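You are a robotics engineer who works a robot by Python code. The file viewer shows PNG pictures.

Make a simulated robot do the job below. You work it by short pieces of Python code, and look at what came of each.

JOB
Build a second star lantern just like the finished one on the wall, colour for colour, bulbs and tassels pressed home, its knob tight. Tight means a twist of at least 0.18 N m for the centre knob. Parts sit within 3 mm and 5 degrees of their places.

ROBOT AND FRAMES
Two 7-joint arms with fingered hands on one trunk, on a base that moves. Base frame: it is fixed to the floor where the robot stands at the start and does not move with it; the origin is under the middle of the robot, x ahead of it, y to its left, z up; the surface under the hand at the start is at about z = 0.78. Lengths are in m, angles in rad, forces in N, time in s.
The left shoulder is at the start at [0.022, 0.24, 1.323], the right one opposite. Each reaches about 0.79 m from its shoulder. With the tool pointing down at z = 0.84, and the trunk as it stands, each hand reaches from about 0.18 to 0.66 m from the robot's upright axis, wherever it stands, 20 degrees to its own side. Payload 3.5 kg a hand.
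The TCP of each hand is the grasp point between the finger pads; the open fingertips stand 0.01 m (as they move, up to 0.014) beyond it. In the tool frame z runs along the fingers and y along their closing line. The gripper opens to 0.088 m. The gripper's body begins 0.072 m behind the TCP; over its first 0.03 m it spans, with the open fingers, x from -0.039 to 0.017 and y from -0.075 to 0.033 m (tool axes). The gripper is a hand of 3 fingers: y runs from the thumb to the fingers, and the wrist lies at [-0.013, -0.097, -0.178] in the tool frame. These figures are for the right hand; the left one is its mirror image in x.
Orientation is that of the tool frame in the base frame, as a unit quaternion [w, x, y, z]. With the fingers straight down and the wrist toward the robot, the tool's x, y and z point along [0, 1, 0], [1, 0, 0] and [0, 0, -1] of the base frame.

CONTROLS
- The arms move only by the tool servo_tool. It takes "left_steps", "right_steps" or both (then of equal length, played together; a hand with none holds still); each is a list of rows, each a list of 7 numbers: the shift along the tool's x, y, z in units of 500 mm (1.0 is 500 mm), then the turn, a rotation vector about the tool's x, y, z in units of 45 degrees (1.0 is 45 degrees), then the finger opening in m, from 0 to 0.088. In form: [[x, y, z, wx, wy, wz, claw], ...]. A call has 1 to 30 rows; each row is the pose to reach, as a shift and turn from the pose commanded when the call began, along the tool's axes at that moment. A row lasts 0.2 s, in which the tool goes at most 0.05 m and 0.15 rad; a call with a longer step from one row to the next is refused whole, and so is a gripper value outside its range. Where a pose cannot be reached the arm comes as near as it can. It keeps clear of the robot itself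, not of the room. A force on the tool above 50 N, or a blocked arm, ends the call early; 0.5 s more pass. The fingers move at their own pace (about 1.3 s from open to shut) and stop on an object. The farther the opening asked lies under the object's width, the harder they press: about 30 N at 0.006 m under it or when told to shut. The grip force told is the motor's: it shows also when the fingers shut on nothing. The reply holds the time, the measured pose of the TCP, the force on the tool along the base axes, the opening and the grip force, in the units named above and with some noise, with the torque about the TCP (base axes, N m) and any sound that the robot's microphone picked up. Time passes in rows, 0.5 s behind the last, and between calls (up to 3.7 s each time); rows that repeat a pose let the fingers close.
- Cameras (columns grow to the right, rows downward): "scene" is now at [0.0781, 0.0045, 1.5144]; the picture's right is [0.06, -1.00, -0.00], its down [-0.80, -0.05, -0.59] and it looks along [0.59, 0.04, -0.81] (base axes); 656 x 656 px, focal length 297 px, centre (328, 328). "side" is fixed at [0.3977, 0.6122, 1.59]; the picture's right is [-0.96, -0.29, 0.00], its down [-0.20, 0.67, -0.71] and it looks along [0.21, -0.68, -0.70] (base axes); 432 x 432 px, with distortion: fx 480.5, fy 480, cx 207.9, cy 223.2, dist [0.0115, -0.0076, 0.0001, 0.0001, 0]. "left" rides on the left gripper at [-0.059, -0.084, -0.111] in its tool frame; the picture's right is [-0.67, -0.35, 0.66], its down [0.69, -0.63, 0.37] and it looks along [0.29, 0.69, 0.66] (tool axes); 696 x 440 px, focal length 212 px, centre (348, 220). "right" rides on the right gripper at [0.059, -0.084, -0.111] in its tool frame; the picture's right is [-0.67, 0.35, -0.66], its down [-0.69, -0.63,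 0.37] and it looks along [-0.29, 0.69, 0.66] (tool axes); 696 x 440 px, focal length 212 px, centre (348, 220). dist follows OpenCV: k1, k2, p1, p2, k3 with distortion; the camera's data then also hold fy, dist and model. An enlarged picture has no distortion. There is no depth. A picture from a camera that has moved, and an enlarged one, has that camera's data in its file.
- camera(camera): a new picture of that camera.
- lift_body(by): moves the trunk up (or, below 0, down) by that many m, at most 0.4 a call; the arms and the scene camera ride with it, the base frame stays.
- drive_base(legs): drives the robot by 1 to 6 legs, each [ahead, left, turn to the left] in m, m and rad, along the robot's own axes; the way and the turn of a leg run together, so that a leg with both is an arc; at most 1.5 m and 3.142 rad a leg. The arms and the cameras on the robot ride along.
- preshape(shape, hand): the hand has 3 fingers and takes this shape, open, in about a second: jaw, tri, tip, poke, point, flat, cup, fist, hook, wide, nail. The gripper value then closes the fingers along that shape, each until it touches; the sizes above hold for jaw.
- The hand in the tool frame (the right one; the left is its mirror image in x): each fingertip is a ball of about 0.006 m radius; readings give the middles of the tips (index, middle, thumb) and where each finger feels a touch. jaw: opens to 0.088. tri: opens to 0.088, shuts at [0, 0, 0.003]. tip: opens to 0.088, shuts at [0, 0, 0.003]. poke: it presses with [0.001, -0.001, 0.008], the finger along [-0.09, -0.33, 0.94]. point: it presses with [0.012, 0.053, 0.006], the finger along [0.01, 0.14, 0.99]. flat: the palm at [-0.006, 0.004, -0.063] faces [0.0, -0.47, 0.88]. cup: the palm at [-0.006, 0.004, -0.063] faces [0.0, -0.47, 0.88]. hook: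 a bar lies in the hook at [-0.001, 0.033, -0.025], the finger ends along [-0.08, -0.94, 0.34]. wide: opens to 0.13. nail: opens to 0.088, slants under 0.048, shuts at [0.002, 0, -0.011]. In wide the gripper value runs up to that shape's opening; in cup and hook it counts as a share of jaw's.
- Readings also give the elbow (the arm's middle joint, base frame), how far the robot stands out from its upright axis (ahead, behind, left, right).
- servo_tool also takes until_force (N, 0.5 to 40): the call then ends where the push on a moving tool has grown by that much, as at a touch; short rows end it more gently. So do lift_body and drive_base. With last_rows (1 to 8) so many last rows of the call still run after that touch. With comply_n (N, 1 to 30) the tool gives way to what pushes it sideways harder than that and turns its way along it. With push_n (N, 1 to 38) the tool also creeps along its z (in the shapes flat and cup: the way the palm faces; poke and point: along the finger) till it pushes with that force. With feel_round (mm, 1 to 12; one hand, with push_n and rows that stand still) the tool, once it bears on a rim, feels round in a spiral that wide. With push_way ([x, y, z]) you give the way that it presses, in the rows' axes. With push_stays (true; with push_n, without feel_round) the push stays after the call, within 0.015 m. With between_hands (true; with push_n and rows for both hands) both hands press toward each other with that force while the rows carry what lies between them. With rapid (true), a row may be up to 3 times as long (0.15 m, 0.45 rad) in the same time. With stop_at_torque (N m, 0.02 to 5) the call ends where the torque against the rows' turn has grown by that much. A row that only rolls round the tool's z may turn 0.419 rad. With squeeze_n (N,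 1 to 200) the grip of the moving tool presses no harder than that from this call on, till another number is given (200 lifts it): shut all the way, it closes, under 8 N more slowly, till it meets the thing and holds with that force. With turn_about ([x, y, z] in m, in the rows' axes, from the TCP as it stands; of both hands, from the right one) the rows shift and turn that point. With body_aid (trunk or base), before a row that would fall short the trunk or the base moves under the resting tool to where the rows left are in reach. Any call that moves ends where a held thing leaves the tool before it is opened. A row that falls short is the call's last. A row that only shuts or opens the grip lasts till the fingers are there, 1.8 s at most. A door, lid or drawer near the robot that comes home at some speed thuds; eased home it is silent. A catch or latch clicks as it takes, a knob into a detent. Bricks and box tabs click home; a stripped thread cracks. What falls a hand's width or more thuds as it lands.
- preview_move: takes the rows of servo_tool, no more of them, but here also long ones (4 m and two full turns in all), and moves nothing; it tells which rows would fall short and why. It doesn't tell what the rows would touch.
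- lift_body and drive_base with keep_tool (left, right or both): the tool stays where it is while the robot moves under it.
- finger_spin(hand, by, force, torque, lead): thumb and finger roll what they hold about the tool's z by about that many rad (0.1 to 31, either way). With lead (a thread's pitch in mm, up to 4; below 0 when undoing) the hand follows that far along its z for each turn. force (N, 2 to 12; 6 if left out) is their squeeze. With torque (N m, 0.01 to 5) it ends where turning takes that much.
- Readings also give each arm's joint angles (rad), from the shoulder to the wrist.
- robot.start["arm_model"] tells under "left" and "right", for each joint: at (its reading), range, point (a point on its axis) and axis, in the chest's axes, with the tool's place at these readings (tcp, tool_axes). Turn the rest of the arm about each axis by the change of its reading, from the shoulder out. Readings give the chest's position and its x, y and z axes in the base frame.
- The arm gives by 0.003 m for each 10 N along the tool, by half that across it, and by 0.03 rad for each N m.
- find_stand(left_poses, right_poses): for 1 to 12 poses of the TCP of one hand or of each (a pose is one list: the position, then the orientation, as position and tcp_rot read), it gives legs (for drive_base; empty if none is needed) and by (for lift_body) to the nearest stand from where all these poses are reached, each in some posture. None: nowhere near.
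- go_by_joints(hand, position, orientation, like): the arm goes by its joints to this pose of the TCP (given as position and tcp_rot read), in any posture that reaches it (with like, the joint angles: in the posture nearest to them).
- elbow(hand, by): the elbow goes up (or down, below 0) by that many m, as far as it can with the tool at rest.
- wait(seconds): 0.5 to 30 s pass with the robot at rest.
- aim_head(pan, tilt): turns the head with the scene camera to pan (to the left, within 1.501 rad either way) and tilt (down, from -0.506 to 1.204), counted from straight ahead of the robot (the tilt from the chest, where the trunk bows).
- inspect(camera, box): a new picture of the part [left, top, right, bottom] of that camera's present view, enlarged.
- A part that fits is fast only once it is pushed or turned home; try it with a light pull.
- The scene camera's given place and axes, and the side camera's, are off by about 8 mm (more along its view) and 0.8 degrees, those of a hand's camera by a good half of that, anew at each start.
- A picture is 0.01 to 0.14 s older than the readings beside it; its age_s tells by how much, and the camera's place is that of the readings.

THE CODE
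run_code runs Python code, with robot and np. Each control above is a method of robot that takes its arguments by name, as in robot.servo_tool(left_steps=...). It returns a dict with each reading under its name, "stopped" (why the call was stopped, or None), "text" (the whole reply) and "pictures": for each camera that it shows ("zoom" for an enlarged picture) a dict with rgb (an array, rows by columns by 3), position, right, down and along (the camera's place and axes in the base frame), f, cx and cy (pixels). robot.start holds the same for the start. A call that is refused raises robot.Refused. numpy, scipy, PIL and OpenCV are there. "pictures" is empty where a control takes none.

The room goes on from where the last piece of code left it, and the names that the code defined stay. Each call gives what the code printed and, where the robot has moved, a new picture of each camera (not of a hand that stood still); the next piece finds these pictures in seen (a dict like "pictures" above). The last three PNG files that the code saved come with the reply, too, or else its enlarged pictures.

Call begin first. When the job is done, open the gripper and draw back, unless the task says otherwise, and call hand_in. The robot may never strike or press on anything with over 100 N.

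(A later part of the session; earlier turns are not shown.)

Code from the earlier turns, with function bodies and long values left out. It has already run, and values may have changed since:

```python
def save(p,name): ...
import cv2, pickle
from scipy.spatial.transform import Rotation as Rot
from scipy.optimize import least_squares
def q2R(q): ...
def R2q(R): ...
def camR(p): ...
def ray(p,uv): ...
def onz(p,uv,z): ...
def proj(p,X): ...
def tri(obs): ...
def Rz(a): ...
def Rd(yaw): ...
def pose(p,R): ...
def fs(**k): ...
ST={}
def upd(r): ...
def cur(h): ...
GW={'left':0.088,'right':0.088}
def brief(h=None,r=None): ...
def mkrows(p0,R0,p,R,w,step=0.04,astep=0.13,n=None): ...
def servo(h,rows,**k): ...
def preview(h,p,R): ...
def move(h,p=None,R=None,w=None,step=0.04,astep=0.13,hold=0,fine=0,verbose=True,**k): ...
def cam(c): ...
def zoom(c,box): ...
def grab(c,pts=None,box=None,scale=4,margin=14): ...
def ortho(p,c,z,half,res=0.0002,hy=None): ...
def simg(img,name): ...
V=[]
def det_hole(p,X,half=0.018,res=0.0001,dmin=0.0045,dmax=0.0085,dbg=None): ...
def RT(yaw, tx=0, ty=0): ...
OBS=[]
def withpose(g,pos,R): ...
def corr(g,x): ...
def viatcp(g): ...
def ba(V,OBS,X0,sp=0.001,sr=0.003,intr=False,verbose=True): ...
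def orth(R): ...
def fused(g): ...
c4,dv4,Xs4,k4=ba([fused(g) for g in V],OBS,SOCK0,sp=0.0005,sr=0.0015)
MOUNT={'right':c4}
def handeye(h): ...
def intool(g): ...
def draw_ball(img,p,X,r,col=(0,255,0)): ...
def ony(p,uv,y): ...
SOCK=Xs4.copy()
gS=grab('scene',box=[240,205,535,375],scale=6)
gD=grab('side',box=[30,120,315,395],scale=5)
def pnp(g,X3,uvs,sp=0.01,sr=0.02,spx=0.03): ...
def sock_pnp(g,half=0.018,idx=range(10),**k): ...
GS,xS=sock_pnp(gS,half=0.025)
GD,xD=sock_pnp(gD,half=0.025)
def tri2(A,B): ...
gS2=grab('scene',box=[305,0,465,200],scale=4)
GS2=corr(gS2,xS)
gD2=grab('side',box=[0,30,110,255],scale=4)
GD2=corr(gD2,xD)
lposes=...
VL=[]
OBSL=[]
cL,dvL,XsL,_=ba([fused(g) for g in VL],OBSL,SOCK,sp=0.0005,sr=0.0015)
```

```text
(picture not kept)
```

```python
def addview(h,VV,OO,scale=6):
    upd(robot.wait(seconds=1))
    g=grab(h,SOCK,margin=10,scale=scale); n=0
    for j,X in enumerate(SOCK):
        d=det_hole(g,X,half=0.022)
        if d is not None: OO.append((len(VV),j,d[0])); n+=1
    VV.append(g); print(h,n)
for pp,RR in [([0.42,0.0,1.0],RT(0,10,0)),([0.52,0.10,1.05],RT(-40,10,0)),([0.45,0.12,0.95],RT(-30)),([0.5,0.2,1.1],RT(-50,0,0))]:
    move('left',pp,RR); addview('left',VL,OBSL)
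move('left',[0.40,0.33,0.98],Rd(-30))
for pp,RR in [([0.45,-0.42,0.95],RT(20)),([0.55,-0.45,1.05],RT(55,10,0)),([0.42,-0.3,1.1],RT(10,15,0)),([0.45,-0.12,1.05],RT(0,10,0)),([0.6,-0.35,0.95],RT(70,0,0))]:
    move('right',pp,RR); addview('right',V,OBS)
def ba2(sets,X0,sp=0.0005,sr=0.0012):
    ns=[len(s[0]) for s in sets]; m=len(X0); N=sum(ns)
    def res(x):
        Xs=x[:3*m].reshape(m,3); k=3*m; out=[]
        for (VV,OO),n in zip(sets,ns):
            c=x[k:k+6]; dv=x[k+6:k+6+6*n].reshape(n,6); k+=6+6*n
            G=[corr(g,c+dv[i]) for i,g in enumerate(VV)]; Rs=[camR(g) for g in G]
            for i,j,uv in OO:
                g=G[i]; cc=(Xs[j]-g['position'])@Rs[i]
                out+=list((cc[:2]/cc[2]-(uv-[g['cx'],g['cy']])/g['f'])*212/0.02)
            out+=list((dv/np.array([sp]*3+[sr]*3)).ravel()); out+=list(c/np.array([.005]*3+[.008]*3))
        return np.array(out)
    s=least_squares(res,np.r_[X0.ravel(),np.zeros(6*len(sets)+6*N)],x_scale=1e-3)
    Xs=s.x[:3*m].reshape(m,3); k=3*m; cs=[];dvs=[]
    for n in ns: cs.append(s.x[k:k+6]); dvs.append(s.x[k+6:k+6+6*n].reshape(n,6)); k+=6+6*n
    cov=np.linalg.inv(s.jac.T@s.jac); print('sd mount',np.sqrt(np.diag(cov))[3*m:3*m+6]*1000)
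    return Xs,cs,dvs
Xj,cs,dvs=ba2([([fused(g) for g in V],OBS),([fused(g) for g in VL],OBSL)],SOCK)
cen=Xj.mean(0); print(Xj,cen,np.linalg.norm(Xj-cen,axis=1)*1000,cs,[d.std(0)*1000 for d in dvs])
simg(np.zeros((8,8,3),np.uint8),'z1.png')
```

```text
move err 0.0036 0.007 left p [0.4183 0.0031 1.0006] rpy [-0.3  9.9  0.2] F [1.0, 1.4, -0.5] w 0.0876 g 0.1 elb [0.335, 0.2893, 1.1017] stop None
left 10
move err 0.0029 0.006 left p [0.5215 0.0975 1.0496] rpy [ -0.2  10.2 -40.2] F [-0.2, 0.0, -1.0] w 0.0876 g 0.1 elb [0.3184, 0.3279, 1.0842] stop None
left 8
move err 0.0025 0.003 left p [0.4478 0.1208 0.9492] rpy [  0.2   0.  -29.9] F [0.9, -1.6, -0.7] w 0.0876 g 0.0 elb [0.2079, 0.3675, 0.9726] stop None
left 10
move err 0.0027 0.005 left p [0.5022 0.1998 1.0984] rpy [ -0.2   0.2 -49.9] F [-0.5, -0.4, 0.3] w 0.0876 g 0.2 elb [0.2754, 0.4101, 1.0897] stop None
left 9
move err 0.0019 0.008 left p [0.3993 0.3314 0.9811] rpy [ -0.1  -0.5 -30. ] F [0.1, -0.5, -0.1] w 0.0876 g 0.0 elb [0.0975, 0.4537, 0.9883] stop None
move err 0.0032 0.003 right p [ 0.4516 -0.4192  0.9474] rpy [ 0.   0.2 20. ] F [0.0, 0.3, 0.0] w 0.087 g 0.1 elb [0.0995, -0.5369, 1.2139] stop None
right 9
move err 0.0014 0.004 right p [ 0.549  -0.4507  1.0493] rpy [ 0.   9.9 55.2] F [-0.5, 1.3, -0.4] w 0.0867 g 0.0 elb [0.2421, -0.4767, 1.1924] stop None
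right 10
move err 0.0038 0.004 right p [ 0.4229 -0.2992  1.1024] rpy [ 0.  14.9 10.2] F [0.2, 0.5, -0.2] w 0.0867 g 0.1 elb [0.1634, -0.5098, 1.2611] stop None
right 10
move err 0.0044 0.007 right p [ 0.4471 -0.1232  1.0491] rpy [ 0.  10.1  0.4] F [-0.1, -0.6, -0.3] w 0.0867 g 0.1 elb [0.2982, -0.4122, 1.226] stop None
right 10
move err 0.0025 0.011 right p [ 0.5996 -0.351   0.9523] rpy [ 0.  -0.1 69.4] F [0.2, 0.0, -0.3] w 0.0867 g 0.1 elb [0.288, -0.4145, 1.1329] stop None
right 10
sd mount [0.3964 0.3014 0.4418 0.6576 0.5741 0.6973]
[[ 0.672  -0.1736  0.8017]
 [ 0.632  -0.1759  0.8017]
 [ 0.5926 -0.2372  0.8016]
 [ 0.6071 -0.2745  0.8016]
 [ 0.5221 -0.2187  0.8017]
 [ 0.4911 -0.244   0.8017]
 [ 0.5179 -0.1459  0.8017]
 [ 0.4842 -0.1243  0.8018]
 [ 0.5858 -0.1194  0.8018]
 [ 0.596  -0.0807  0.8018]] [ 0.5701 -0.1794  0.8017] [102.0636  62.0358  62.0313 102.0513  62.0316 102.041   62.0185 102.0593  62.0146 102.0373] [array([ 0.0018, -0.0035,  0.0059, -0.0042,  0.0013,  0.002 ]), array([-0.002 ,  0.0004, -0.0033, -0.0044, -0.0031,  0.0016])] [array([0.5238, 0.348 , 0.4122, 0.7966, 0.7756, 0.6861]), array([0.5774, 0.3888, 0.4343, 0.748 , 0.5322, 0.6988])]
at 118 s; pictures: scene, right, left, side, z1.png
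```

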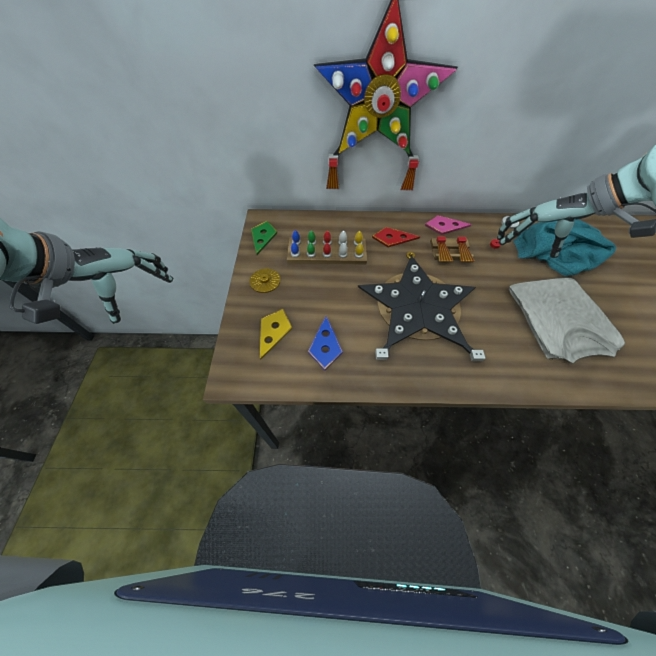

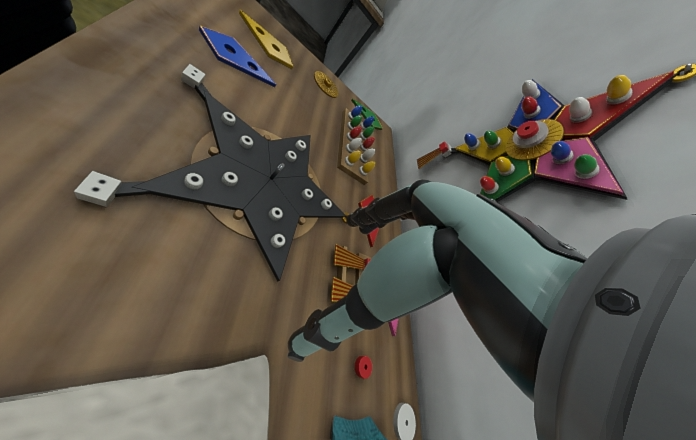

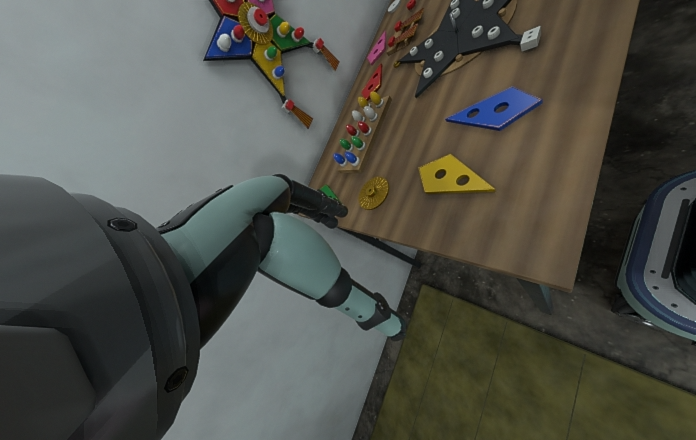

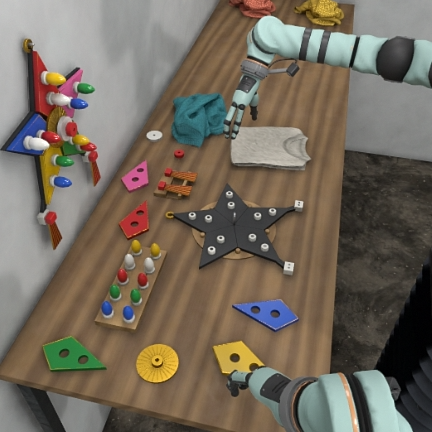

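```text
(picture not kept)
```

```python
MOUNT['right'],MOUNT['left']=cs
CEN=np.array([cen[0],cen[1],0.802]); 
A0=np.mean([(np.degrees(np.arctan2(*(Xj[j]-cen)[1::-1]))+72*k+180)%360-180 for k in range(5) for j in (2*k,2*k+1)]); print(A0)
ARM=dict(red=A0,pink=A0-72,green=A0-144,yellow=A0+144,blue=A0+72)
def u(a): return np.array([np.cos(np.radians(a)),np.sin(np.radians(a)),0])
SOCK=np.array([CEN+r*u(ARM[c]) for c,rs in [('red',(.102,.062)),('pink',(.062,.102)),('green',(.062,.102)),('yellow',(.062,.102)),('blue',(.062,.102))] for r in rs])
print((SOCK-Xj)*1000)
GS,xS=sock_pnp(gS,half=0.025); GD,xD=sock_pnp(gD,half=0.025)
def best(g): return corr(fused(g),MOUNT[g['cam']])
print(handeye('right')[0],handeye('left')[0])
CH=[(ST['chest position'],ST['chest axes'])]
for by in (-0.09,-0.09):
    r=upd(robot.lift_body(by=by,keep_tool='both')); CH.append((ST['chest position'],ST['chest axes']))
    print(r['stopped'],ST['chest position'],ST['chest axes'],ST['trunk travel left (down, up)']); brief()
```

```text
3.2952752431050785
[[-0.0635 -0.0036  0.3082]
 [-0.0359  0.0004  0.3064]
 [-0.0118  0.029   0.3526]
 [-0.0238  0.0458  0.375 ]
 [ 0.0279  0.0158  0.2783]
 [ 0.038   0.0183  0.3028]
 [ 0.0106 -0.0177  0.2543]
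 [ 0.0498 -0.0321  0.2146]
 [ 0.01   -0.0177  0.2483]
 [-0.0013 -0.0382  0.2221]]
scene 10 sockets, corr [-0.0103 -0.0014  0.023  -0.0095  0.0069 -0.0157] px 0.003
side 8 sockets, corr [ 0.0015 -0.0027 -0.0032  0.0011  0.0005 -0.0039] px 0.006
[ 0.0583 -0.0774 -0.1099] [-0.058  -0.0862 -0.1146]
None [0.0311, 0.0005, 1.1052] [[0.981, 0.0, -0.1941], [0.0, 1.0, -0.0001], [0.1941, 0.0001, 0.981]] [-0.185, 0.27]
left p [0.3996 0.3313 0.9822] rpy [ -0.1  -0.4 -29.7] F [0.0, 0.3, -0.1] w 0.0876 g 0.0 elb [0.1334, 0.5114, 0.9763] stop None
right p [ 0.5994 -0.3494  0.9537] rpy [-0.1 -0.1 69.4] F [-0.2, 0.2, 0.6] w 0.0867 g 0.0 elb [0.2933, -0.4571, 1.0737] stop None
None [0.0744, -0.0006, 1.0009] [[0.9411, 0.0, -0.3381], [0.0, 1.0, -0.0001], [0.3381, 0.0001, 0.9411]] [-0.095, 0.36]
left p [0.4009 0.3319 0.9841] rpy [ -0.1  -0.4 -29.7] F [-0.4, 0.1, -0.8] w 0.0876 g 0.0 elb [0.1655, 0.5373, 0.9661] stop None
right p [ 0.5992 -0.3489  0.9536] rpy [ 0.  -0.1 69.4] F [0.5, 0.3, 0.2] w 0.0867 g 0.1 elb [0.3112, -0.48, 1.0149] stop None
at 122 s; pictures: scene, side
```

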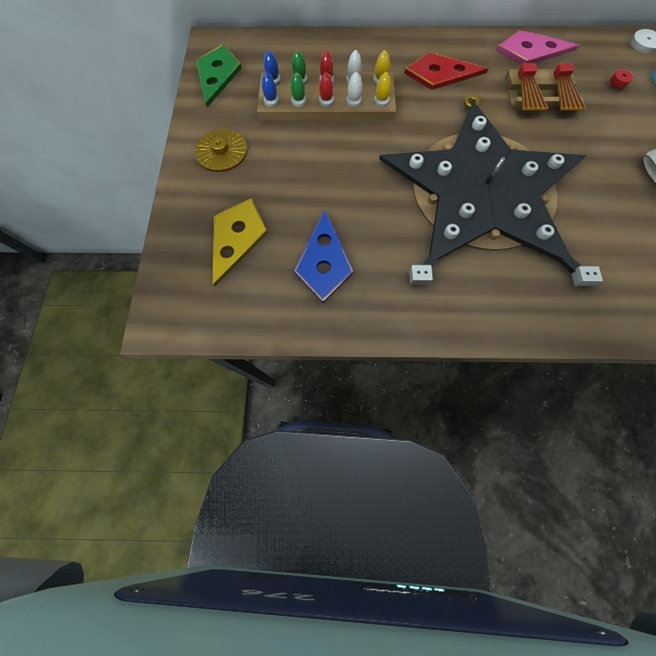

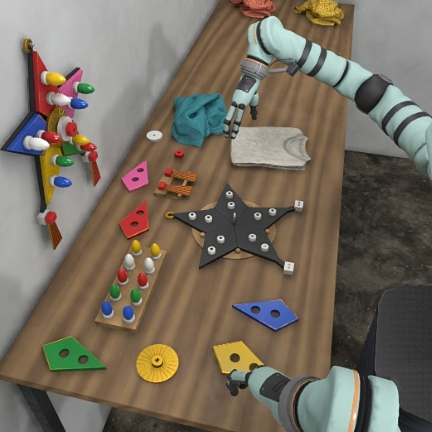

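```python
Sc=corr(seen['scene'],xS); Sd=corr(seen['side'],xD); print(Sc['position'])
for zz in [0.7,0.75,0.8,0.85]:
    print(zz,[onz(Sc,uv,zz)[:2] for uv in [(330,434),(410,441),(440,452),(470,490),(488,560),(250,436),(210,480),(190,550)]])
    print('   ',[onz(Sd,uv,zz)[:2] for uv in [(432,285),(400,285),(384,290),(378,310),(375,340),(370,375)]])
print([onz(Sc,uv,0.78) for uv in [(122,353),(400,358),(650,361)]])
AM=robot.start['arm_model']
def fk(h,q):
    m=AM[h]; R=np.eye(3); t=np.zeros(3); pts=[];axs=[]
    for i in range(7):
        a=R@np.array(m['axis'][i]); a/=np.linalg.norm(a); p=R@np.array(m['point'][i])+t
        pts.append(p);axs.append(a)
        Ri=Rot.from_rotvec(a*(q[i]-m['at'][i])).as_matrix(); R=Ri@R; t=Ri@(t-p)+p
    return R@np.array(m['tcp'])+t, R@np.array(m['tool_axes']).T, np.array(pts),np.array(axs)
def chest_now(): return np.array(ST['chest position']),orth(np.array(ST['chest axes']).T)
for h in ['left','right']:
    p,R,pts,_=fk(h,ST[h+'_joint angles']); cp,cR=chest_now(); print(cp+cR@p,cur(h)[0],Rot.from_matrix((cR@R).T@cur(h)[1]).magnitude(),ST[h+'_joint angles']); print(pts@cR.T+cp)
```

```text
[0.2432 0.0161 1.13  ]
0.7 [array([0.2216, 0.0158]), array([ 0.2203, -0.0928]), array([ 0.2093, -0.1326]), array([ 0.1662, -0.1694]), array([ 0.0907, -0.1861]), array([0.2114, 0.1245]), array([0.1537, 0.1691]), array([0.0743, 0.1795])]
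    [array([ 0.0953, -0.2121]), array([ 0.1668, -0.19  ]), array([ 0.202 , -0.1639]), array([ 0.2126, -0.1022]), array([ 0.2149, -0.0212]), array([0.2202, 0.0642])]
0.75 [array([0.2241, 0.0158]), array([ 0.223 , -0.0801]), array([ 0.2132, -0.1153]), array([ 0.1752, -0.1479]), array([ 0.1084, -0.1626]), array([0.2151, 0.1119]), array([0.1641, 0.1513]), array([0.094 , 0.1605])]
    [array([ 0.1121, -0.166 ]), array([ 0.1796, -0.1452]), array([ 0.2129, -0.1205]), array([ 0.2228, -0.0622]), array([0.225 , 0.0142]), array([0.2301, 0.0949])]
0.8 [array([0.2266, 0.0158]), array([ 0.2256, -0.0675]), array([ 0.2172, -0.098 ]), array([ 0.1841, -0.1263]), array([ 0.1262, -0.1391]), array([0.2188, 0.0993]), array([0.1745, 0.1335]), array([0.1136, 0.1415])]
    [array([ 0.1289, -0.1199]), array([ 0.1925, -0.1003]), array([ 0.2237, -0.0771]), array([ 0.2331, -0.0223]), array([0.2352, 0.0496]), array([0.2399, 0.1255])]
0.85 [array([0.2291, 0.0159]), array([ 0.2283, -0.0548]), array([ 0.2211, -0.0808]), array([ 0.1931, -0.1047]), array([ 0.1439, -0.1156]), array([0.2225, 0.0867]), array([0.1849, 0.1157]), array([0.1332, 0.1225])]
    [array([ 0.1457, -0.0738]), array([ 0.2053, -0.0555]), array([ 0.2346, -0.0337]), array([0.2434, 0.0176]), array([0.2453, 0.085 ]), array([0.2497, 0.1561])]
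[array([0.3   , 0.2726, 0.78  ]), array([ 0.3167, -0.0616,  0.78  ]), array([ 0.333 , -0.3548,  0.78  ])]
[0.3978 0.3305 0.9844] [0.4009 0.3319 0.9841] 0.005684692002727218 [0.342, 1.452, 0.824, 2.248, 2.489, -2.021, 0.949]
[[0.1104 0.1727 0.9891]
 [0.1171 0.2398 0.9878]
 [0.1257 0.3288 0.9755]
 [0.1662 0.5376 0.9675]
 [0.2251 0.506  1.0363]
 [0.319  0.3906 1.1615]
 [0.3479 0.3739 1.1178]]
[ 0.5966 -0.3493  0.9552] [ 0.5992 -0.3489  0.9536] 0.0022495095891616255 [1.431, 1.358, -0.557, 1.281, 2.611, -1.948, -0.216]
[[ 0.1105 -0.1733  0.9892]
 [ 0.1346 -0.2356  0.9981]
 [ 0.1818 -0.3126  0.9996]
 [ 0.314  -0.4785  1.0159]
 [ 0.4027 -0.4865  1.0512]
 [ 0.5743 -0.4449  1.1328]
 [ 0.5859 -0.4138  1.0889]]
at 122 s; pictures: none, as the robot has not moved
```

```python
def sample_seg(a,b,n,m=0.08):
    a=np.array(a,float);b=np.array(b,float); t=np.linspace(m,1-m,n)[:,None]
    return a+(b-a)*t, np.tile((b-a)/np.linalg.norm(b-a),(n,1))
def sample_circ(c,r,n,a0=0,a1=360):
    th=np.radians(np.linspace(a0,a1,n,endpoint=(a1-a0<360)))
    return np.array(c)+r*np.c_[np.cos(th),np.sin(th),0*th], np.c_[-np.sin(th),np.cos(th),0*th]
def fimg(g):
    if '_f' not in g: g['_f']=cv2.GaussianBlur(np.asarray(g['rgb']).astype(np.float32),(0,0),0.8)
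    return g['_f']
def profile(g,uv,nrm,rad,img=None):
    s=np.arange(-rad,rad+0.01,0.5)
    P=(uv[:,None,:]+nrm[:,None,:]*s[None,:,None]-0.5).astype(np.float32)
    im=fimg(g) if img is None else img
    return s,cv2.remap(im,P[...,0],P[...,1],cv2.INTER_LINEAR,borderMode=cv2.BORDER_REPLICATE)
def colmask(g,col):
    key='_m'+col
    if key not in g:
        f=fimg(g); R,G,B=f[...,0],f[...,1],f[...,2]; S=R+G+B+15
        r,gg,b=R/S,G/S,B/S
        m={'blue':(b-r+0.02)/0.3,'green':(gg-r+0.05)/0.35,'red':(r-gg-0.10)/0.4,'pink':(b-gg+0.07)/0.2,'yellow':(0.22-b)/0.15}[col]
        g[key]=np.clip(m,0,1).astype(np.float32)
    return g[key]
def edge_meas(g,X,T,rad,col=None,out=None,thr=4):
    """X,T world pts & tangents. returns uv targets, normals, ok. col: use the colour mask falling toward 'out' (world dirs)"""
    uv=proj(g,X); t=proj(g,X+T*1e-4)-uv; t/=np.linalg.norm(t,axis=1)[:,None]; n=np.c_[t[:,1],-t[:,0]]
    if out is not None:
        sg=np.sign(((proj(g,X+out*1e-4)-uv)*n).sum(1)); n=n*sg[:,None]
    if col is None:
        s,pr=profile(g,uv,n,rad); gr=np.linalg.norm(pr[:,2:]-pr[:,:-2],axis=2)
    else:
        s,pr=profile(g,uv,n,rad,colmask(g,col)); gr=-(pr[:,2:]-pr[:,:-2])*60
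    s=s[1:-1]; k=np.argmax(gr*(1-0.3*(s/rad)**2),axis=1); i=np.arange(len(k)); kk=np.clip(k,1,len(s)-2)
    a,b,c=gr[i,kk-1],gr[i,kk],gr[i,kk+1]; den=a-2*b+c
    off=np.clip(np.where(den<-1e-6,0.5*(a-c)/np.minimum(den,-1e-6),0),-1,1)*0.5
    H,W=g['rgb'].shape[:2]
    ok=(b>thr)&(k==kk)&(uv[:,0]>rad)&(uv[:,0]<W-rad)&(uv[:,1]>rad)&(uv[:,1]<H-rad)
    return uv+n*(s[kk]+off)[:,None],n,ok
KV=np.array([[-0.0473,0],[-0.0057,-0.0373],[0.0873,0],[-0.0057,0.0373]]); HR=0.0095; TH=0.008
def panel_model(camo):
    """origin: inner hole centre on the top face. camo = camera place in the panel frame"""
    X=[];T=[];O=[];K=[]
    for i in range(4):
        a,b=KV[i],KV[(i+1)%4]; d=(b-a)/np.linalg.norm(b-a); o=np.array([d[1],-d[0],0])
        facing=(camo-np.r_[a,0])@o>0; zz=-TH if facing else 0
        x,t=sample_seg(np.r_[a,zz],np.r_[b,zz],14 if i in(0,3) else 22); X+=[x];T+=[t];O+=[np.tile(o,(len(x),1))];K+=[np.zeros(len(x))]
    for cx in (0,0.04):
        x,t=sample_circ([cx,0,0],HR,36); X+=[x];T+=[t];O+=[-(x-[cx,0,0])/HR];K+=[np.ones(len(x))]
    return np.vstack(X),np.vstack(T),np.vstack(O),np.concatenate(K)
def fit_panel(views,p,R,col,dof=(0,1,5),rads=(4e-3,2e-3,1e-3,0.6e-3),prior=None,draw=None,verbose=True):
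    p=np.array(p,float); dof=list(dof)
    for rad in rads:
        M=[]
        for g in views:
            X,T,O,K=panel_model(R.T@(g['position']-p)); Xw=X@R.T+p; sc=g['f']/((p-g['position'])@np.array(g['along']))
            rp=max(3,round(rad*sc)); a=K==0
            u1,n1,o1=edge_meas(g,Xw[a],T[a]@R.T,rp,col,O[a]@R.T); u2,n2,o2=edge_meas(g,Xw[~a],T[~a]@R.T,rp)
            uv=np.vstack([u1,u2]);n=np.vstack([n1,n2]);ok=np.r_[o1,o2]
            M.append((g,X[ok],uv[ok],n[ok],sc))
        def res(x):
            d=np.zeros(6); d[dof]=x; RR=Rot.from_rotvec(d[3:]).as_matrix()@R
            return np.concatenate([((proj(g,X@RR.T+p+d[:3])-uv)*n).sum(1)/sc for g,X,uv,n,sc in M])*1000
        s=least_squares(res,np.zeros(len(dof)),loss='cauchy',f_scale=max(0.1,rad*150),x_scale=1e-3)
        d=np.zeros(6); d[dof]=s.x; p=p+d[:3]; R=Rot.from_rotvec(d[3:]).as_matrix()@R
    if verbose: print(col,'p',p,'rpy',Rot.from_matrix(R).as_euler('xyz',degrees=True).round(2),'n',len(s.fun),'med',np.median(np.abs(s.fun)).round(3),'inl',int((np.abs(s.fun)<0.25).sum()))
    if draw is not None:
        for g in views:
            X,T,O,K=panel_model(R.T@(g['position']-p)); draw.append(overlay(g,X@R.T+p))
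    return p,R
def overlay(g,X,pad=25,col=(0,255,255),size=None):
    img=np.asarray(g['rgb']).astype(np.uint8).copy(); uv=proj(g,X)
    for a,b in uv: cv2.circle(img,(int(round((a-.5)*16)),int(round((b-.5)*16))),14,col,-1,cv2.LINE_AA,4)
    lo=np.maximum(0,uv.min(0)-pad).astype(int); hi=(uv.max(0)+pad).astype(int)
    return img[lo[1]:hi[1],lo[0]:hi[0]]
def montage(ims,name,W=1500,H=None):
    if H: ims=[cv2.resize(i,None,fx=H/i.shape[0],fy=H/i.shape[0],interpolation=cv2.INTER_AREA if H<i.shape[0] else cv2.INTER_CUBIC) for i in ims]
    rows=[[]];w=0
    for i in ims:
        if w+i.shape[1]>W and rows[-1]: rows.append([]);w=0
        rows[-1].append(i);w+=i.shape[1]
    WW=max(sum(i.shape[1] for i in r) for r in rows); out=[]
    for r in rows:
        h=max(i.shape[0] for i in r); x=np.hstack([np.pad(i,((0,h-i.shape[0]),(0,0),(0,0))) for i in r]); out.append(np.pad(x,((0,0),(0,WW-x.shape[1]),(0,0))))
    simg(np.vstack(out),name)
def rescale(X): return CEN+(np.array(X)-Xs4.mean(0))*0.9945
PAN={}
D=[]
for col,(xy,a) in dict(green=((0.7885,0.2427),178),red=((0.7993,-0.1155),-86.4),pink=((0.8635,-0.2709),-86.4),yellow=((0.4789,0.1581),167.3),blue=((0.4261,0.0381),3.1)).items():
    p=rescale([*xy,0.788]); p[2]=0.788
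    PAN[col]=fit_panel([GS,GD],p,Rz(a),col,dof=(0,1,2,5),draw=D)
montage(D,'z1.png')
```

```text
green p [0.7879 0.2406 0.7877] rpy [  0.     0.   177.62] n 261 med 0.161 inl 159
red p [ 0.7975 -0.1155  0.7883] rpy [  0.     0.   -86.73] n 280 med 0.165 inl 192
pink p [ 0.8614 -0.2706  0.7882] rpy [  0.     0.   -86.39] n 288 med 0.158 inl 185
yellow p [0.4798 0.1564 0.7876] rpy [  0.     0.   166.97] n 267 med 0.229 inl 137
blue p [0.4274 0.0378 0.7881] rpy [0.   0.   2.89] n 263 med 0.213 inl 146
at 122 s; pictures: z1.png
```

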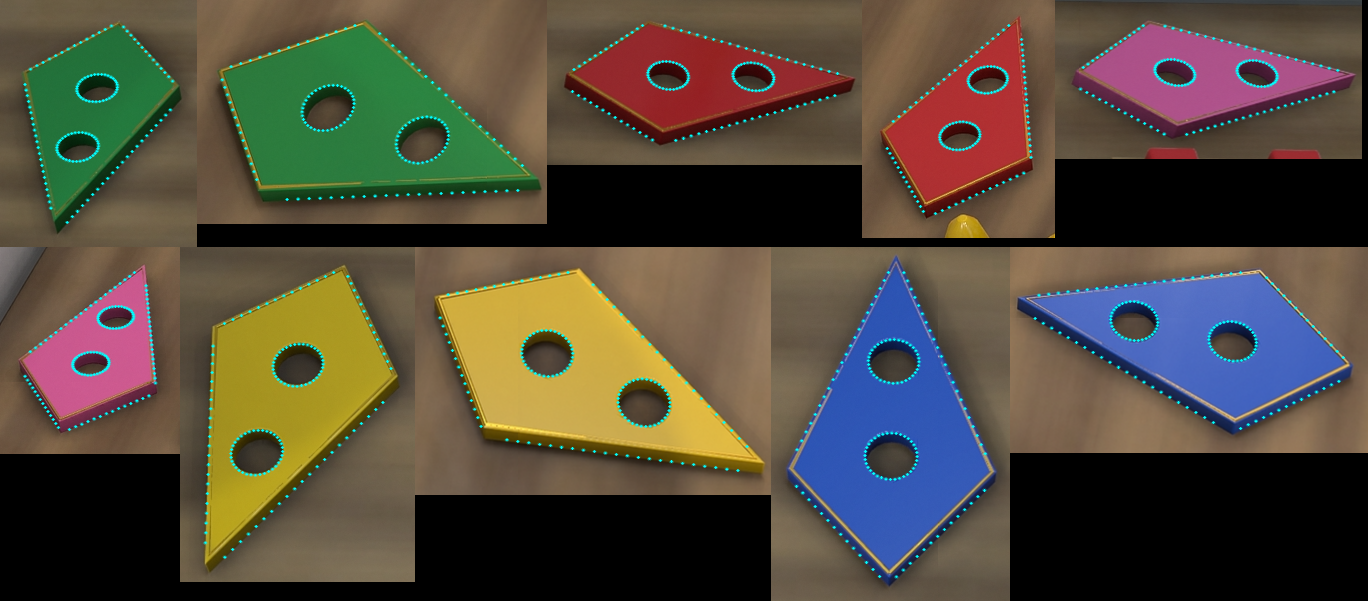

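```python
def shape(h,s):
    upd(robot.preshape(shape=s,hand=h)); GW[h]=0.088
SG=0.0138
def pgrasp(col,sgn,P=None):
    p,R=PAN[col] if P is None else P; a=np.degrees(np.arctan2(R[1,0],R[0,0]))
    return p+R@[SG,0,0], a+90*sgn
shape('left','tri')
gp,gy=pgrasp('blue',-1); print(gp,gy)
preview('left',[gp[0],gp[1],0.85],Rd(gy))
move('left',[0.43,0.15,0.92],Rd(-60),w=0.078)
move('left',[gp[0],gp[1],0.85],Rd(gy)); upd(robot.wait(seconds=0.6))
def panel_pts(p,R): return np.array([np.r_[v,z] for v in KV for z in (0,-TH)])@R.T+p
g=grab('left',panel_pts(*PAN['blue']),margin=8,scale=3); G=best(g); D=[]
fit_panel([G],*PAN['blue'],'blue',draw=D); montage(D,'z1.png')
print(ST['left_fingertips'])
```

```text
[0.4411 0.0385 0.7881] -87.1114385778654
every row is in reach
left fingertips at the last pose, as now bent (base frame): [[0.434, -0.01, 0.847], [0.448, -0.011, 0.846], [0.437, 0.089, 0.848]]
move err 0.0060 0.015 left p [0.4257 0.1494 0.9158] rpy [  0.5   0.5 -60.6] F [-0.7, 0.1, 0.7] w 0.077 g 0.0 elb [0.3016, 0.4859, 0.9735] stop None
move err 0.0056 0.015 left p [0.4459 0.0364 0.8522] rpy [ -0.4  -0.6 -86.6] F [0.3, 0.2, 0.1] w 0.077 g 0.1 elb [0.3775, 0.3793, 0.894] stop None
blue p [0.427  0.0384 0.7881] rpy [0.   0.   3.13] n 103 med 0.093 inl 62
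[[-0.0071, 0.045, 0.0031], [0.0081, 0.0442, 0.0027], [0.0004, -0.0457, 0.0023]]
at 127 s; pictures: scene, left, side, z1.png
```

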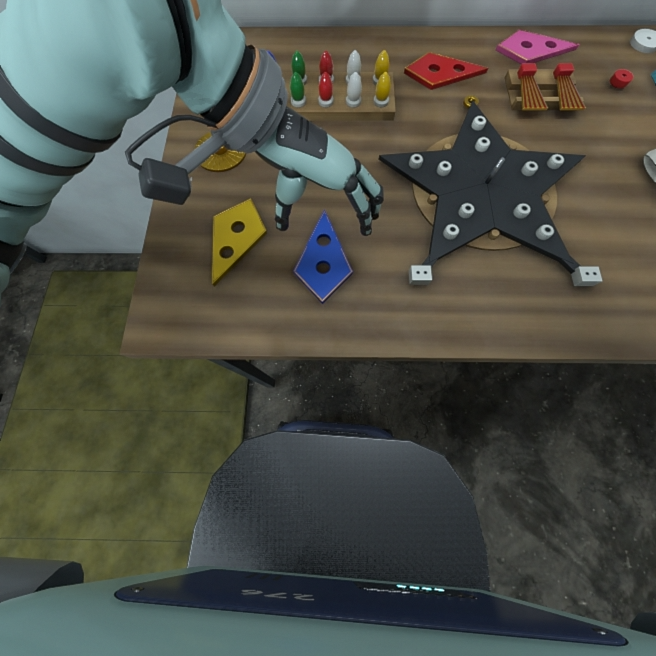

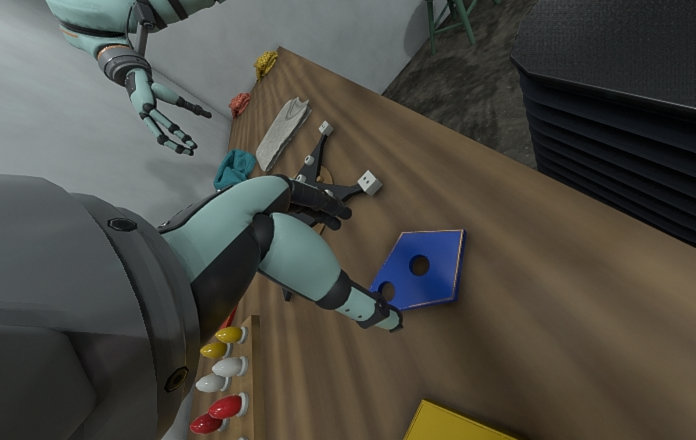

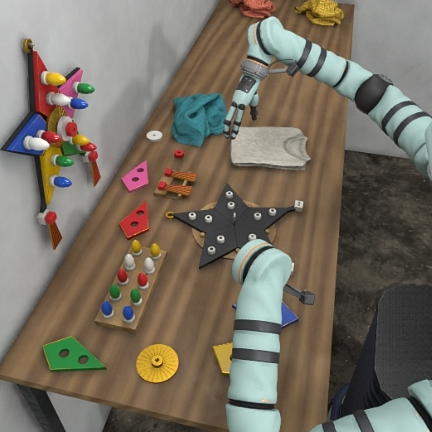

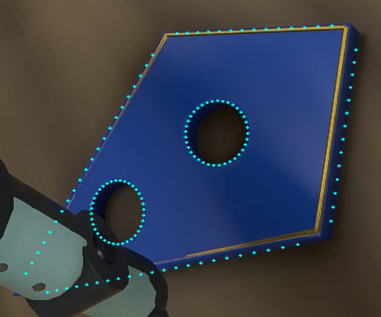

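```python
def hpose(G):
    t,Rc=handeye(G['cam']); R=camR(G)@Rc.T; return np.array(G['position'])-R@t,R
def est(h,wait=0.5):
    if wait: upd(robot.wait(seconds=wait))
    g=cam(h); g['cam']=h; g['tcp']=cur(h); return hpose(best(g))
def rel(h,dp=(0,0,0),dR=None,n=None,w=None,hold=0,step=0.04,astep=0.13,**k):
    """shift (world axes) and turn (world axes, about the TCP) from the commanded pose"""
    if w is not None: GW[h]=w
    p0,R0=cur(h); R=R0 if dR is None else dR@R0
    rows=mkrows(p0,R0,p0+np.array(dp,float),R,GW[h],step,astep,n); rows+=[rows[-1]]*hold
    return servo(h,rows,**k)
def settle(h,p,R,tol=0.0005,it=3):
    for i in range(it):
        pe,Re=est(h); dp=np.array(p)-pe; dR=R@Re.T; a=Rot.from_matrix(dR).magnitude()
        if np.linalg.norm(dp)<tol and a<0.005: break
        rel(h,dp,dR)
    print('settle',h,(dp*1000).round(1),round(a,4))
r=upd(robot.lift_body(by=0.07,keep_tool='both')); brief()
r=upd(robot.elbow(hand='left',by=0.08)); brief('left'); print(ST['left_joint angles'])
move('left',[gp[0],gp[1],0.81],Rd(gy)); settle('left',[gp[0],gp[1],0.805],Rd(gy))
g=grab('left',panel_pts(*PAN['blue']),margin=8,scale=4); G=best(g); D=[]
Pb=fit_panel([G],*PAN['blue'],'blue',draw=D); montage(D,'z1.png'); print(hpose(G)[0])
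```

```text
left p [0.4458 0.0369 0.8518] rpy [ -0.5  -0.6 -87.1] F [0.4, -0.2, -0.2] w 0.077 g 0.0 elb [0.319, 0.367, 0.9233] stop None
right p [ 0.6003 -0.35    0.9508] rpy [ 0.  -0.2 69.4] F [0.2, 0.2, 0.2] w 0.0867 g 0.0 elb [0.2967, -0.4639, 1.0601] stop None
left p [0.4457 0.0372 0.8528] rpy [ -0.2  -0.5 -87.1] F [-0.1, -0.6, -0.2] w 0.077 g 0.0 elb [0.3393, 0.3976, 1.0025] stop None
[1.229, 0.89, -0.965, 1.977, 1.85, -1.257, 0.063]
move err 0.0010 0.000 left p [0.4421 0.0385 0.8097] rpy [  0.    0.  -87.1] F [-0.1, -0.1, -0.4] w 0.077 g 0.1 elb [0.3281, 0.3974, 0.9773] stop None
settle left [-1.3 -0.6 -0.1] 0.0066
blue p [0.4282 0.038  0.7881] rpy [0.   0.   2.17] n 77 med 0.077 inl 59
[0.4415 0.0384 0.805 ]
at 135 s; pictures: scene, left, side, z1.png
```

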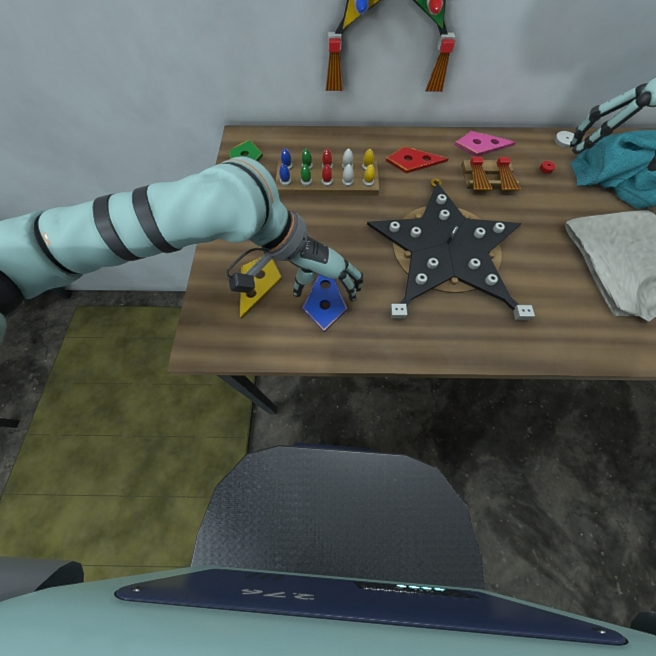

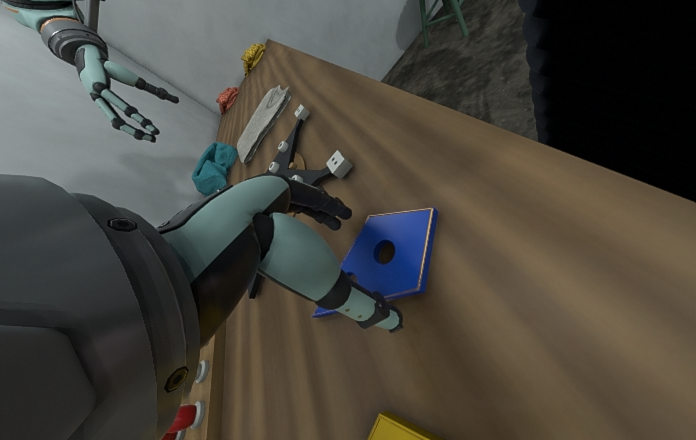

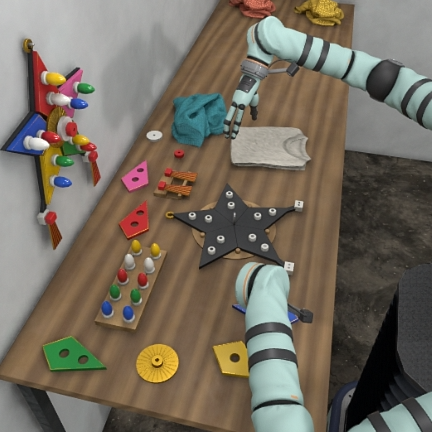

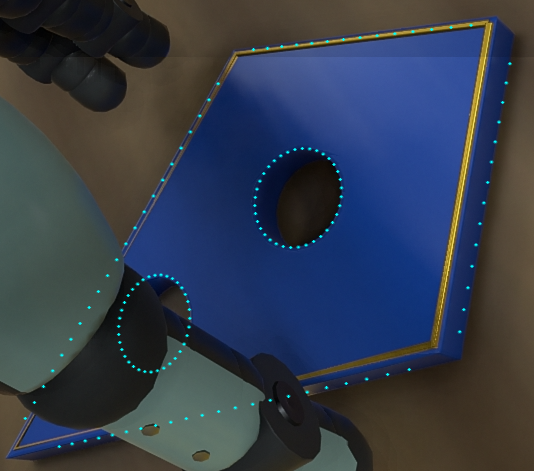

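```python
r=rel('left',[0,0,-0.020],n=20,until_force=2.0); print(r['text'])
print(est('left')[0])
```

```text
time_s: 139.2
left_position: [0.4402, 0.0377, 0.7904]
left_tcp_rot: [-0.001, 1.0, 0.025, -0.001]
left_force: [-0.2, -0.1, 0.1]
left_wrist_torque: [-0.02, -0.03, 0.0]
left_width: 0.0772
left_grasp_force: 0.0
left_shape: tri
left_fingertips: [[-0.0071, 0.045, 0.0031], [0.0081, 0.0442, 0.0027], [0.0004, -0.0457, 0.0023]]
left_joint angles: [1.107, 0.841, -1.011, 1.939, 1.702, -1.187, -0.014]
left_elbow: [0.3239, 0.3974, 0.9647]
right_position: [0.6, -0.3489, 0.9523]
right_tcp_rot: [0.0, 0.179, 0.984, 0.002]
right_force: [-0.9, 0.0, -0.7]
right_wrist_torque: [-0.03, 0.0, -0.01]
right_width: 0.0867
right_grasp_force: 0.1
right_shape: jaw
right_fingertips: [[0.0057, 0.046, 0.0028], [-0.0084, 0.0502, 0.0032], [-0.0007, -0.05, 0.0007]]
right_joint angles: [1.223, 1.187, -0.579, 1.166, 2.44, -1.808, -0.421]
right_elbow: [0.2961, -0.4632, 1.0583]
left joints allow a turn about the tool's z of: [4.189, -1.745]
trunk travel left (down, up): [-0.165, 0.29]
robot x, y, heading: [0.0013, 0.0011, -0.002]
stands out: [0.637, 0.231, 0.462, 0.536]
chest position: [0.0417, -0.0007, 1.0842]
chest axes: [[0.9746, 0.0002, -0.2242], [0.0, 1.0, 0.0008], [0.2242, -0.0008, 0.9746]]
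head pan, tilt: [0.061, 0.925]
stopped in row 20 (left hand): the force on the tool changed by as much as was asked; the commanded pose now lies on the row's line, as far along as the tool got
[0.441  0.0384 0.7894]
at 140 s; pictures: scene, left, side
```

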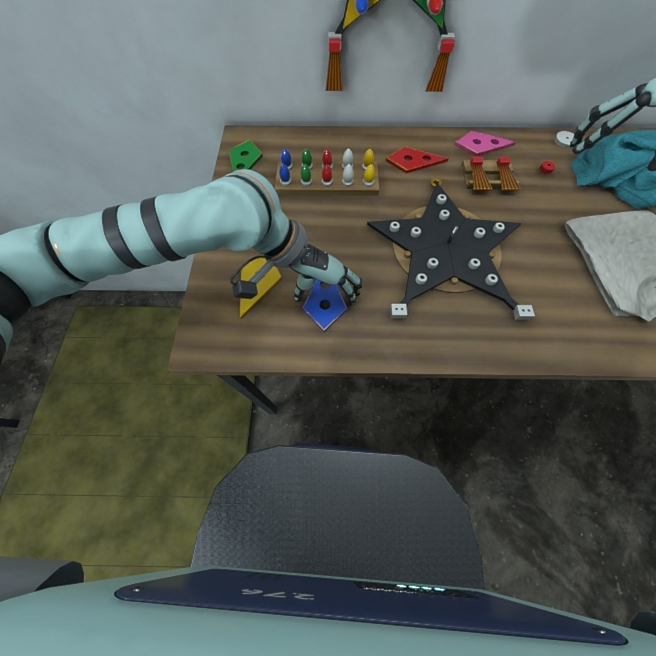

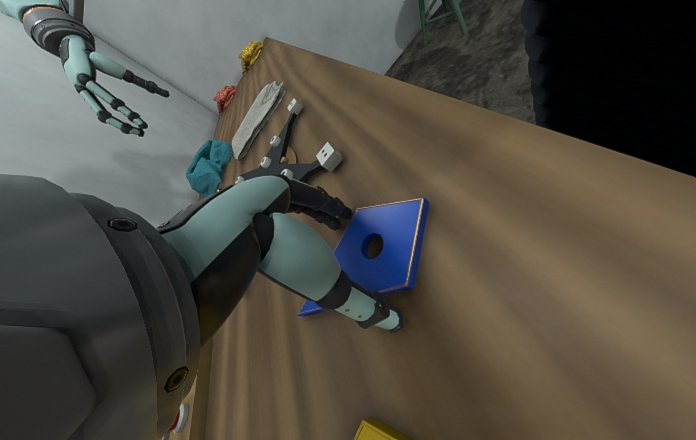

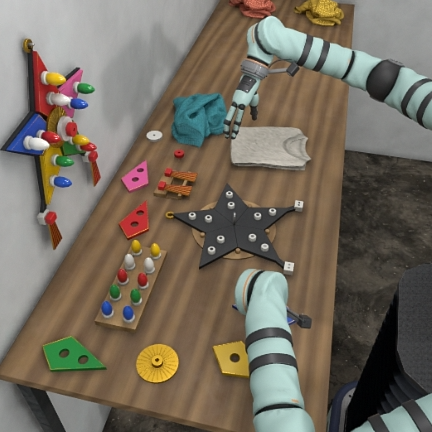

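```python
def grip(h,sq,w=0.0,n=4,**k):
    GW[h]=w
    r=servo(h,[[0,0,0,0,0,0,w]]*n,squeeze_n=sq,**k)
    print('grip',ST[h+'_width'],ST[h+'_grasp_force'],ST[h+'_fingertips'],ST[h+'_force'],[l for l in r['text'].split('\n') if ('touch' in l or 'stop' in l or 'sound' in l or 'hear' in l) and not l.startswith('right' if h=='left' else 'left')])
    return r
r=grip('left',6); print(r['text'])
g=grab('left',panel_pts(*PAN['blue']),margin=15,scale=4); save(g,'z1.png')
gs=grab('scene',panel_pts(*PAN['blue']),margin=20,scale=6); save(gs,'z2.png')
```

```text
grip 0.0562 6.6 [[-0.0069, 0.0361, 0.0018], [0.0071, 0.0297, 0.0023], [-0.0001, -0.0357, 0.003]] [0.1, -0.5, 0.1] ['left_touch: [[-0.0088, 0.0319, 0.0029], [0.0061, 0.0262, 0.0028], [-0.0019, -0.0306, 0.0021]]']
time_s: 141.6
left_position: [0.441, 0.0379, 0.7904]
left_tcp_rot: [-0.001, 1.0, 0.025, -0.001]
left_force: [0.1, -0.5, 0.1]
left_mean force: [-0.04, -0.23, 0.69]
left_wrist_torque: [0.02, -0.01, 0.05]
left_width: 0.0562
left_grasp_force: 6.6
left_shape: tri
left_fingertips: [[-0.0069, 0.0361, 0.0018], [0.0071, 0.0297, 0.0023], [-0.0001, -0.0357, 0.003]]
left_touch: [[-0.0088, 0.0319, 0.0029], [0.0061, 0.0262, 0.0028], [-0.0019, -0.0306, 0.0021]]
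left_joint angles: [1.107, 0.841, -1.009, 1.936, 1.703, -1.187, -0.017]
left_elbow: [0.3239, 0.3974, 0.9647]
right_position: [0.5997, -0.3498, 0.9516]
right_tcp_rot: [0.0, 0.179, 0.984, 0.002]
right_force: [-0.3, -0.1, -0.5]
right_mean force: [0.05, -0.06, 0.22]
right_wrist_torque: [-0.04, 0.01, -0.01]
right_width: 0.0867
right_grasp_force: 0.1
right_shape: jaw
right_fingertips: [[0.0057, 0.046, 0.0028], [-0.0084, 0.0502, 0.0032], [-0.0007, -0.05, 0.0007]]
right_joint angles: [1.222, 1.187, -0.579, 1.166, 2.44, -1.808, -0.421]
right_elbow: [0.2961, -0.4632, 1.0583]
left joints allow a turn about the tool's z of: [4.189, -1.745]
trunk travel left (down, up): [-0.165, 0.29]
robot x, y, heading: [0.0013, 0.0011, -0.002]
stands out: [0.637, 0.231, 0.462, 0.535]
chest position: [0.0414, -0.0005, 1.0842]
chest axes: [[0.9746, 0.0002, -0.2239], [0.0, 1.0, 0.0007], [0.2239, -0.0007, 0.9746]]
head pan, tilt: [0.061, 0.925]
at 142 s; pictures: scene, left, side, z1.png, z2.png
```

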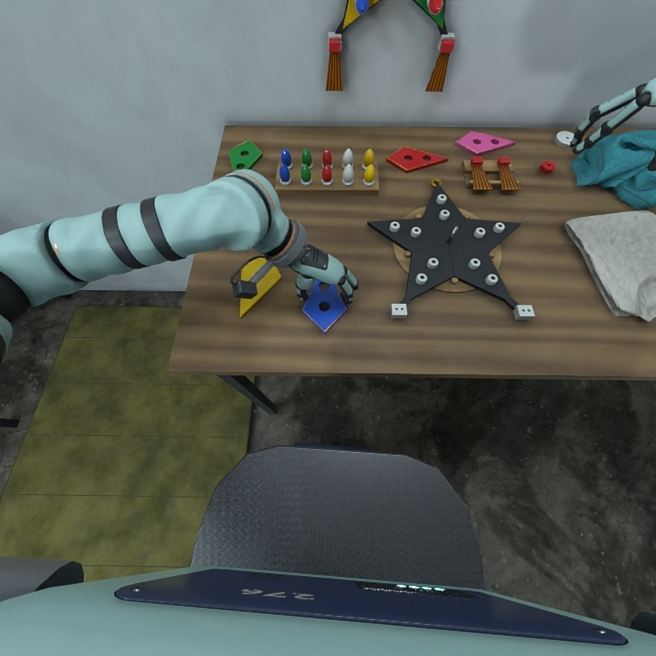

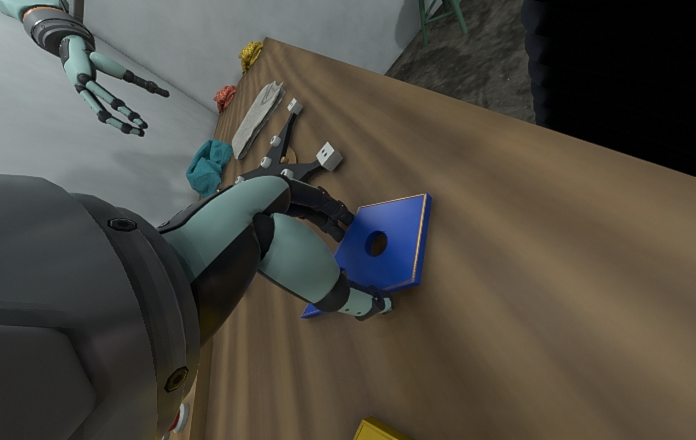

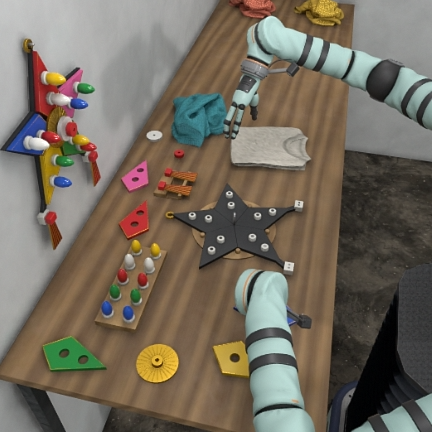

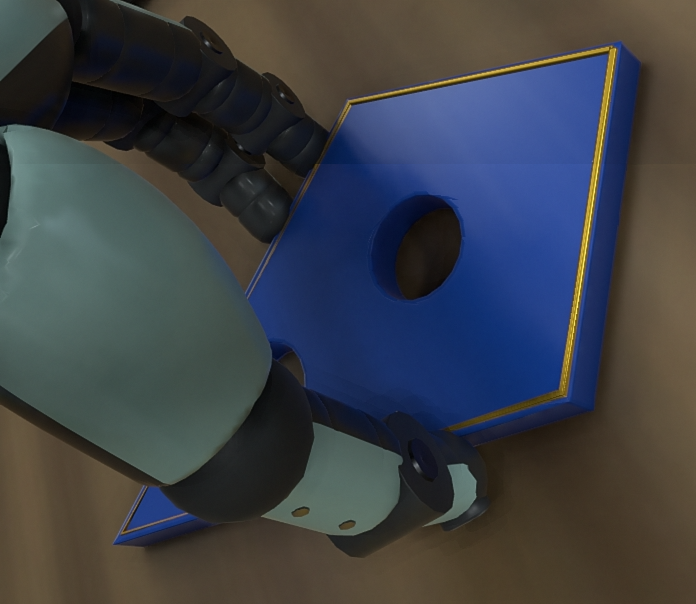

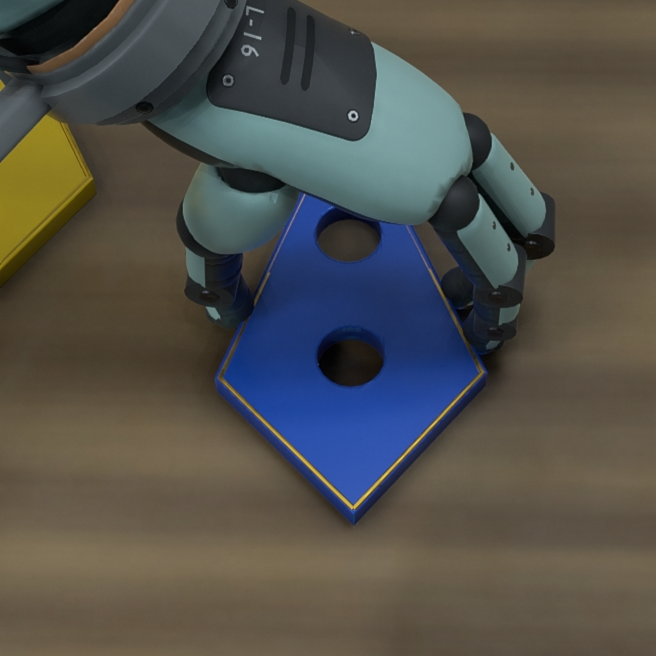

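```python
def info(r,h):
    print([l for l in r['text'].split('\n') if l.startswith(h+'_touch') or l.startswith(h+'_mean') or not(':' in l and l.split(':')[0] in ST) and not l.startswith('left' if h=='right' else 'right')])
r=rel('left',[0,0,0.02],n=5,hold=3); brief('left'); info(r,'left')
upd(robot.wait(seconds=1))
g=grab('left',panel_pts(PAN['blue'][0]+[0,0,0.02],PAN['blue'][1]),margin=15,scale=4); save(g,'z1.png')
G=best(g); D=[]
Pb=fit_panel([G],PAN['blue'][0]+[-0.003,0,0.02],PAN['blue'][1],'blue',dof=range(6),draw=D); montage(D,'z2.png'); print(hpose(G)[0])
```

```text
left p [0.4391 0.0374 0.8104] rpy [ -0.1   0.1 -87.1] F [-0.1, 0.0, -0.4] w 0.0533 g 5.7 elb [0.3309, 0.3964, 0.9782] stop None
['left_mean force: [0.0, 0.18, -0.16]', 'left_touch: [[-0.0094, 0.0306, 0.003], [0.0054, 0.0247, 0.0036], [-0.0031, -0.0309, 0.0027]]']
blue p [0.4222 0.0383 0.8071] rpy [2.23 0.27 4.91] n 81 med 0.094 inl 65
[0.439  0.038  0.8087]
at 144 s; pictures: scene, left, side, z1.png, z2.png
```

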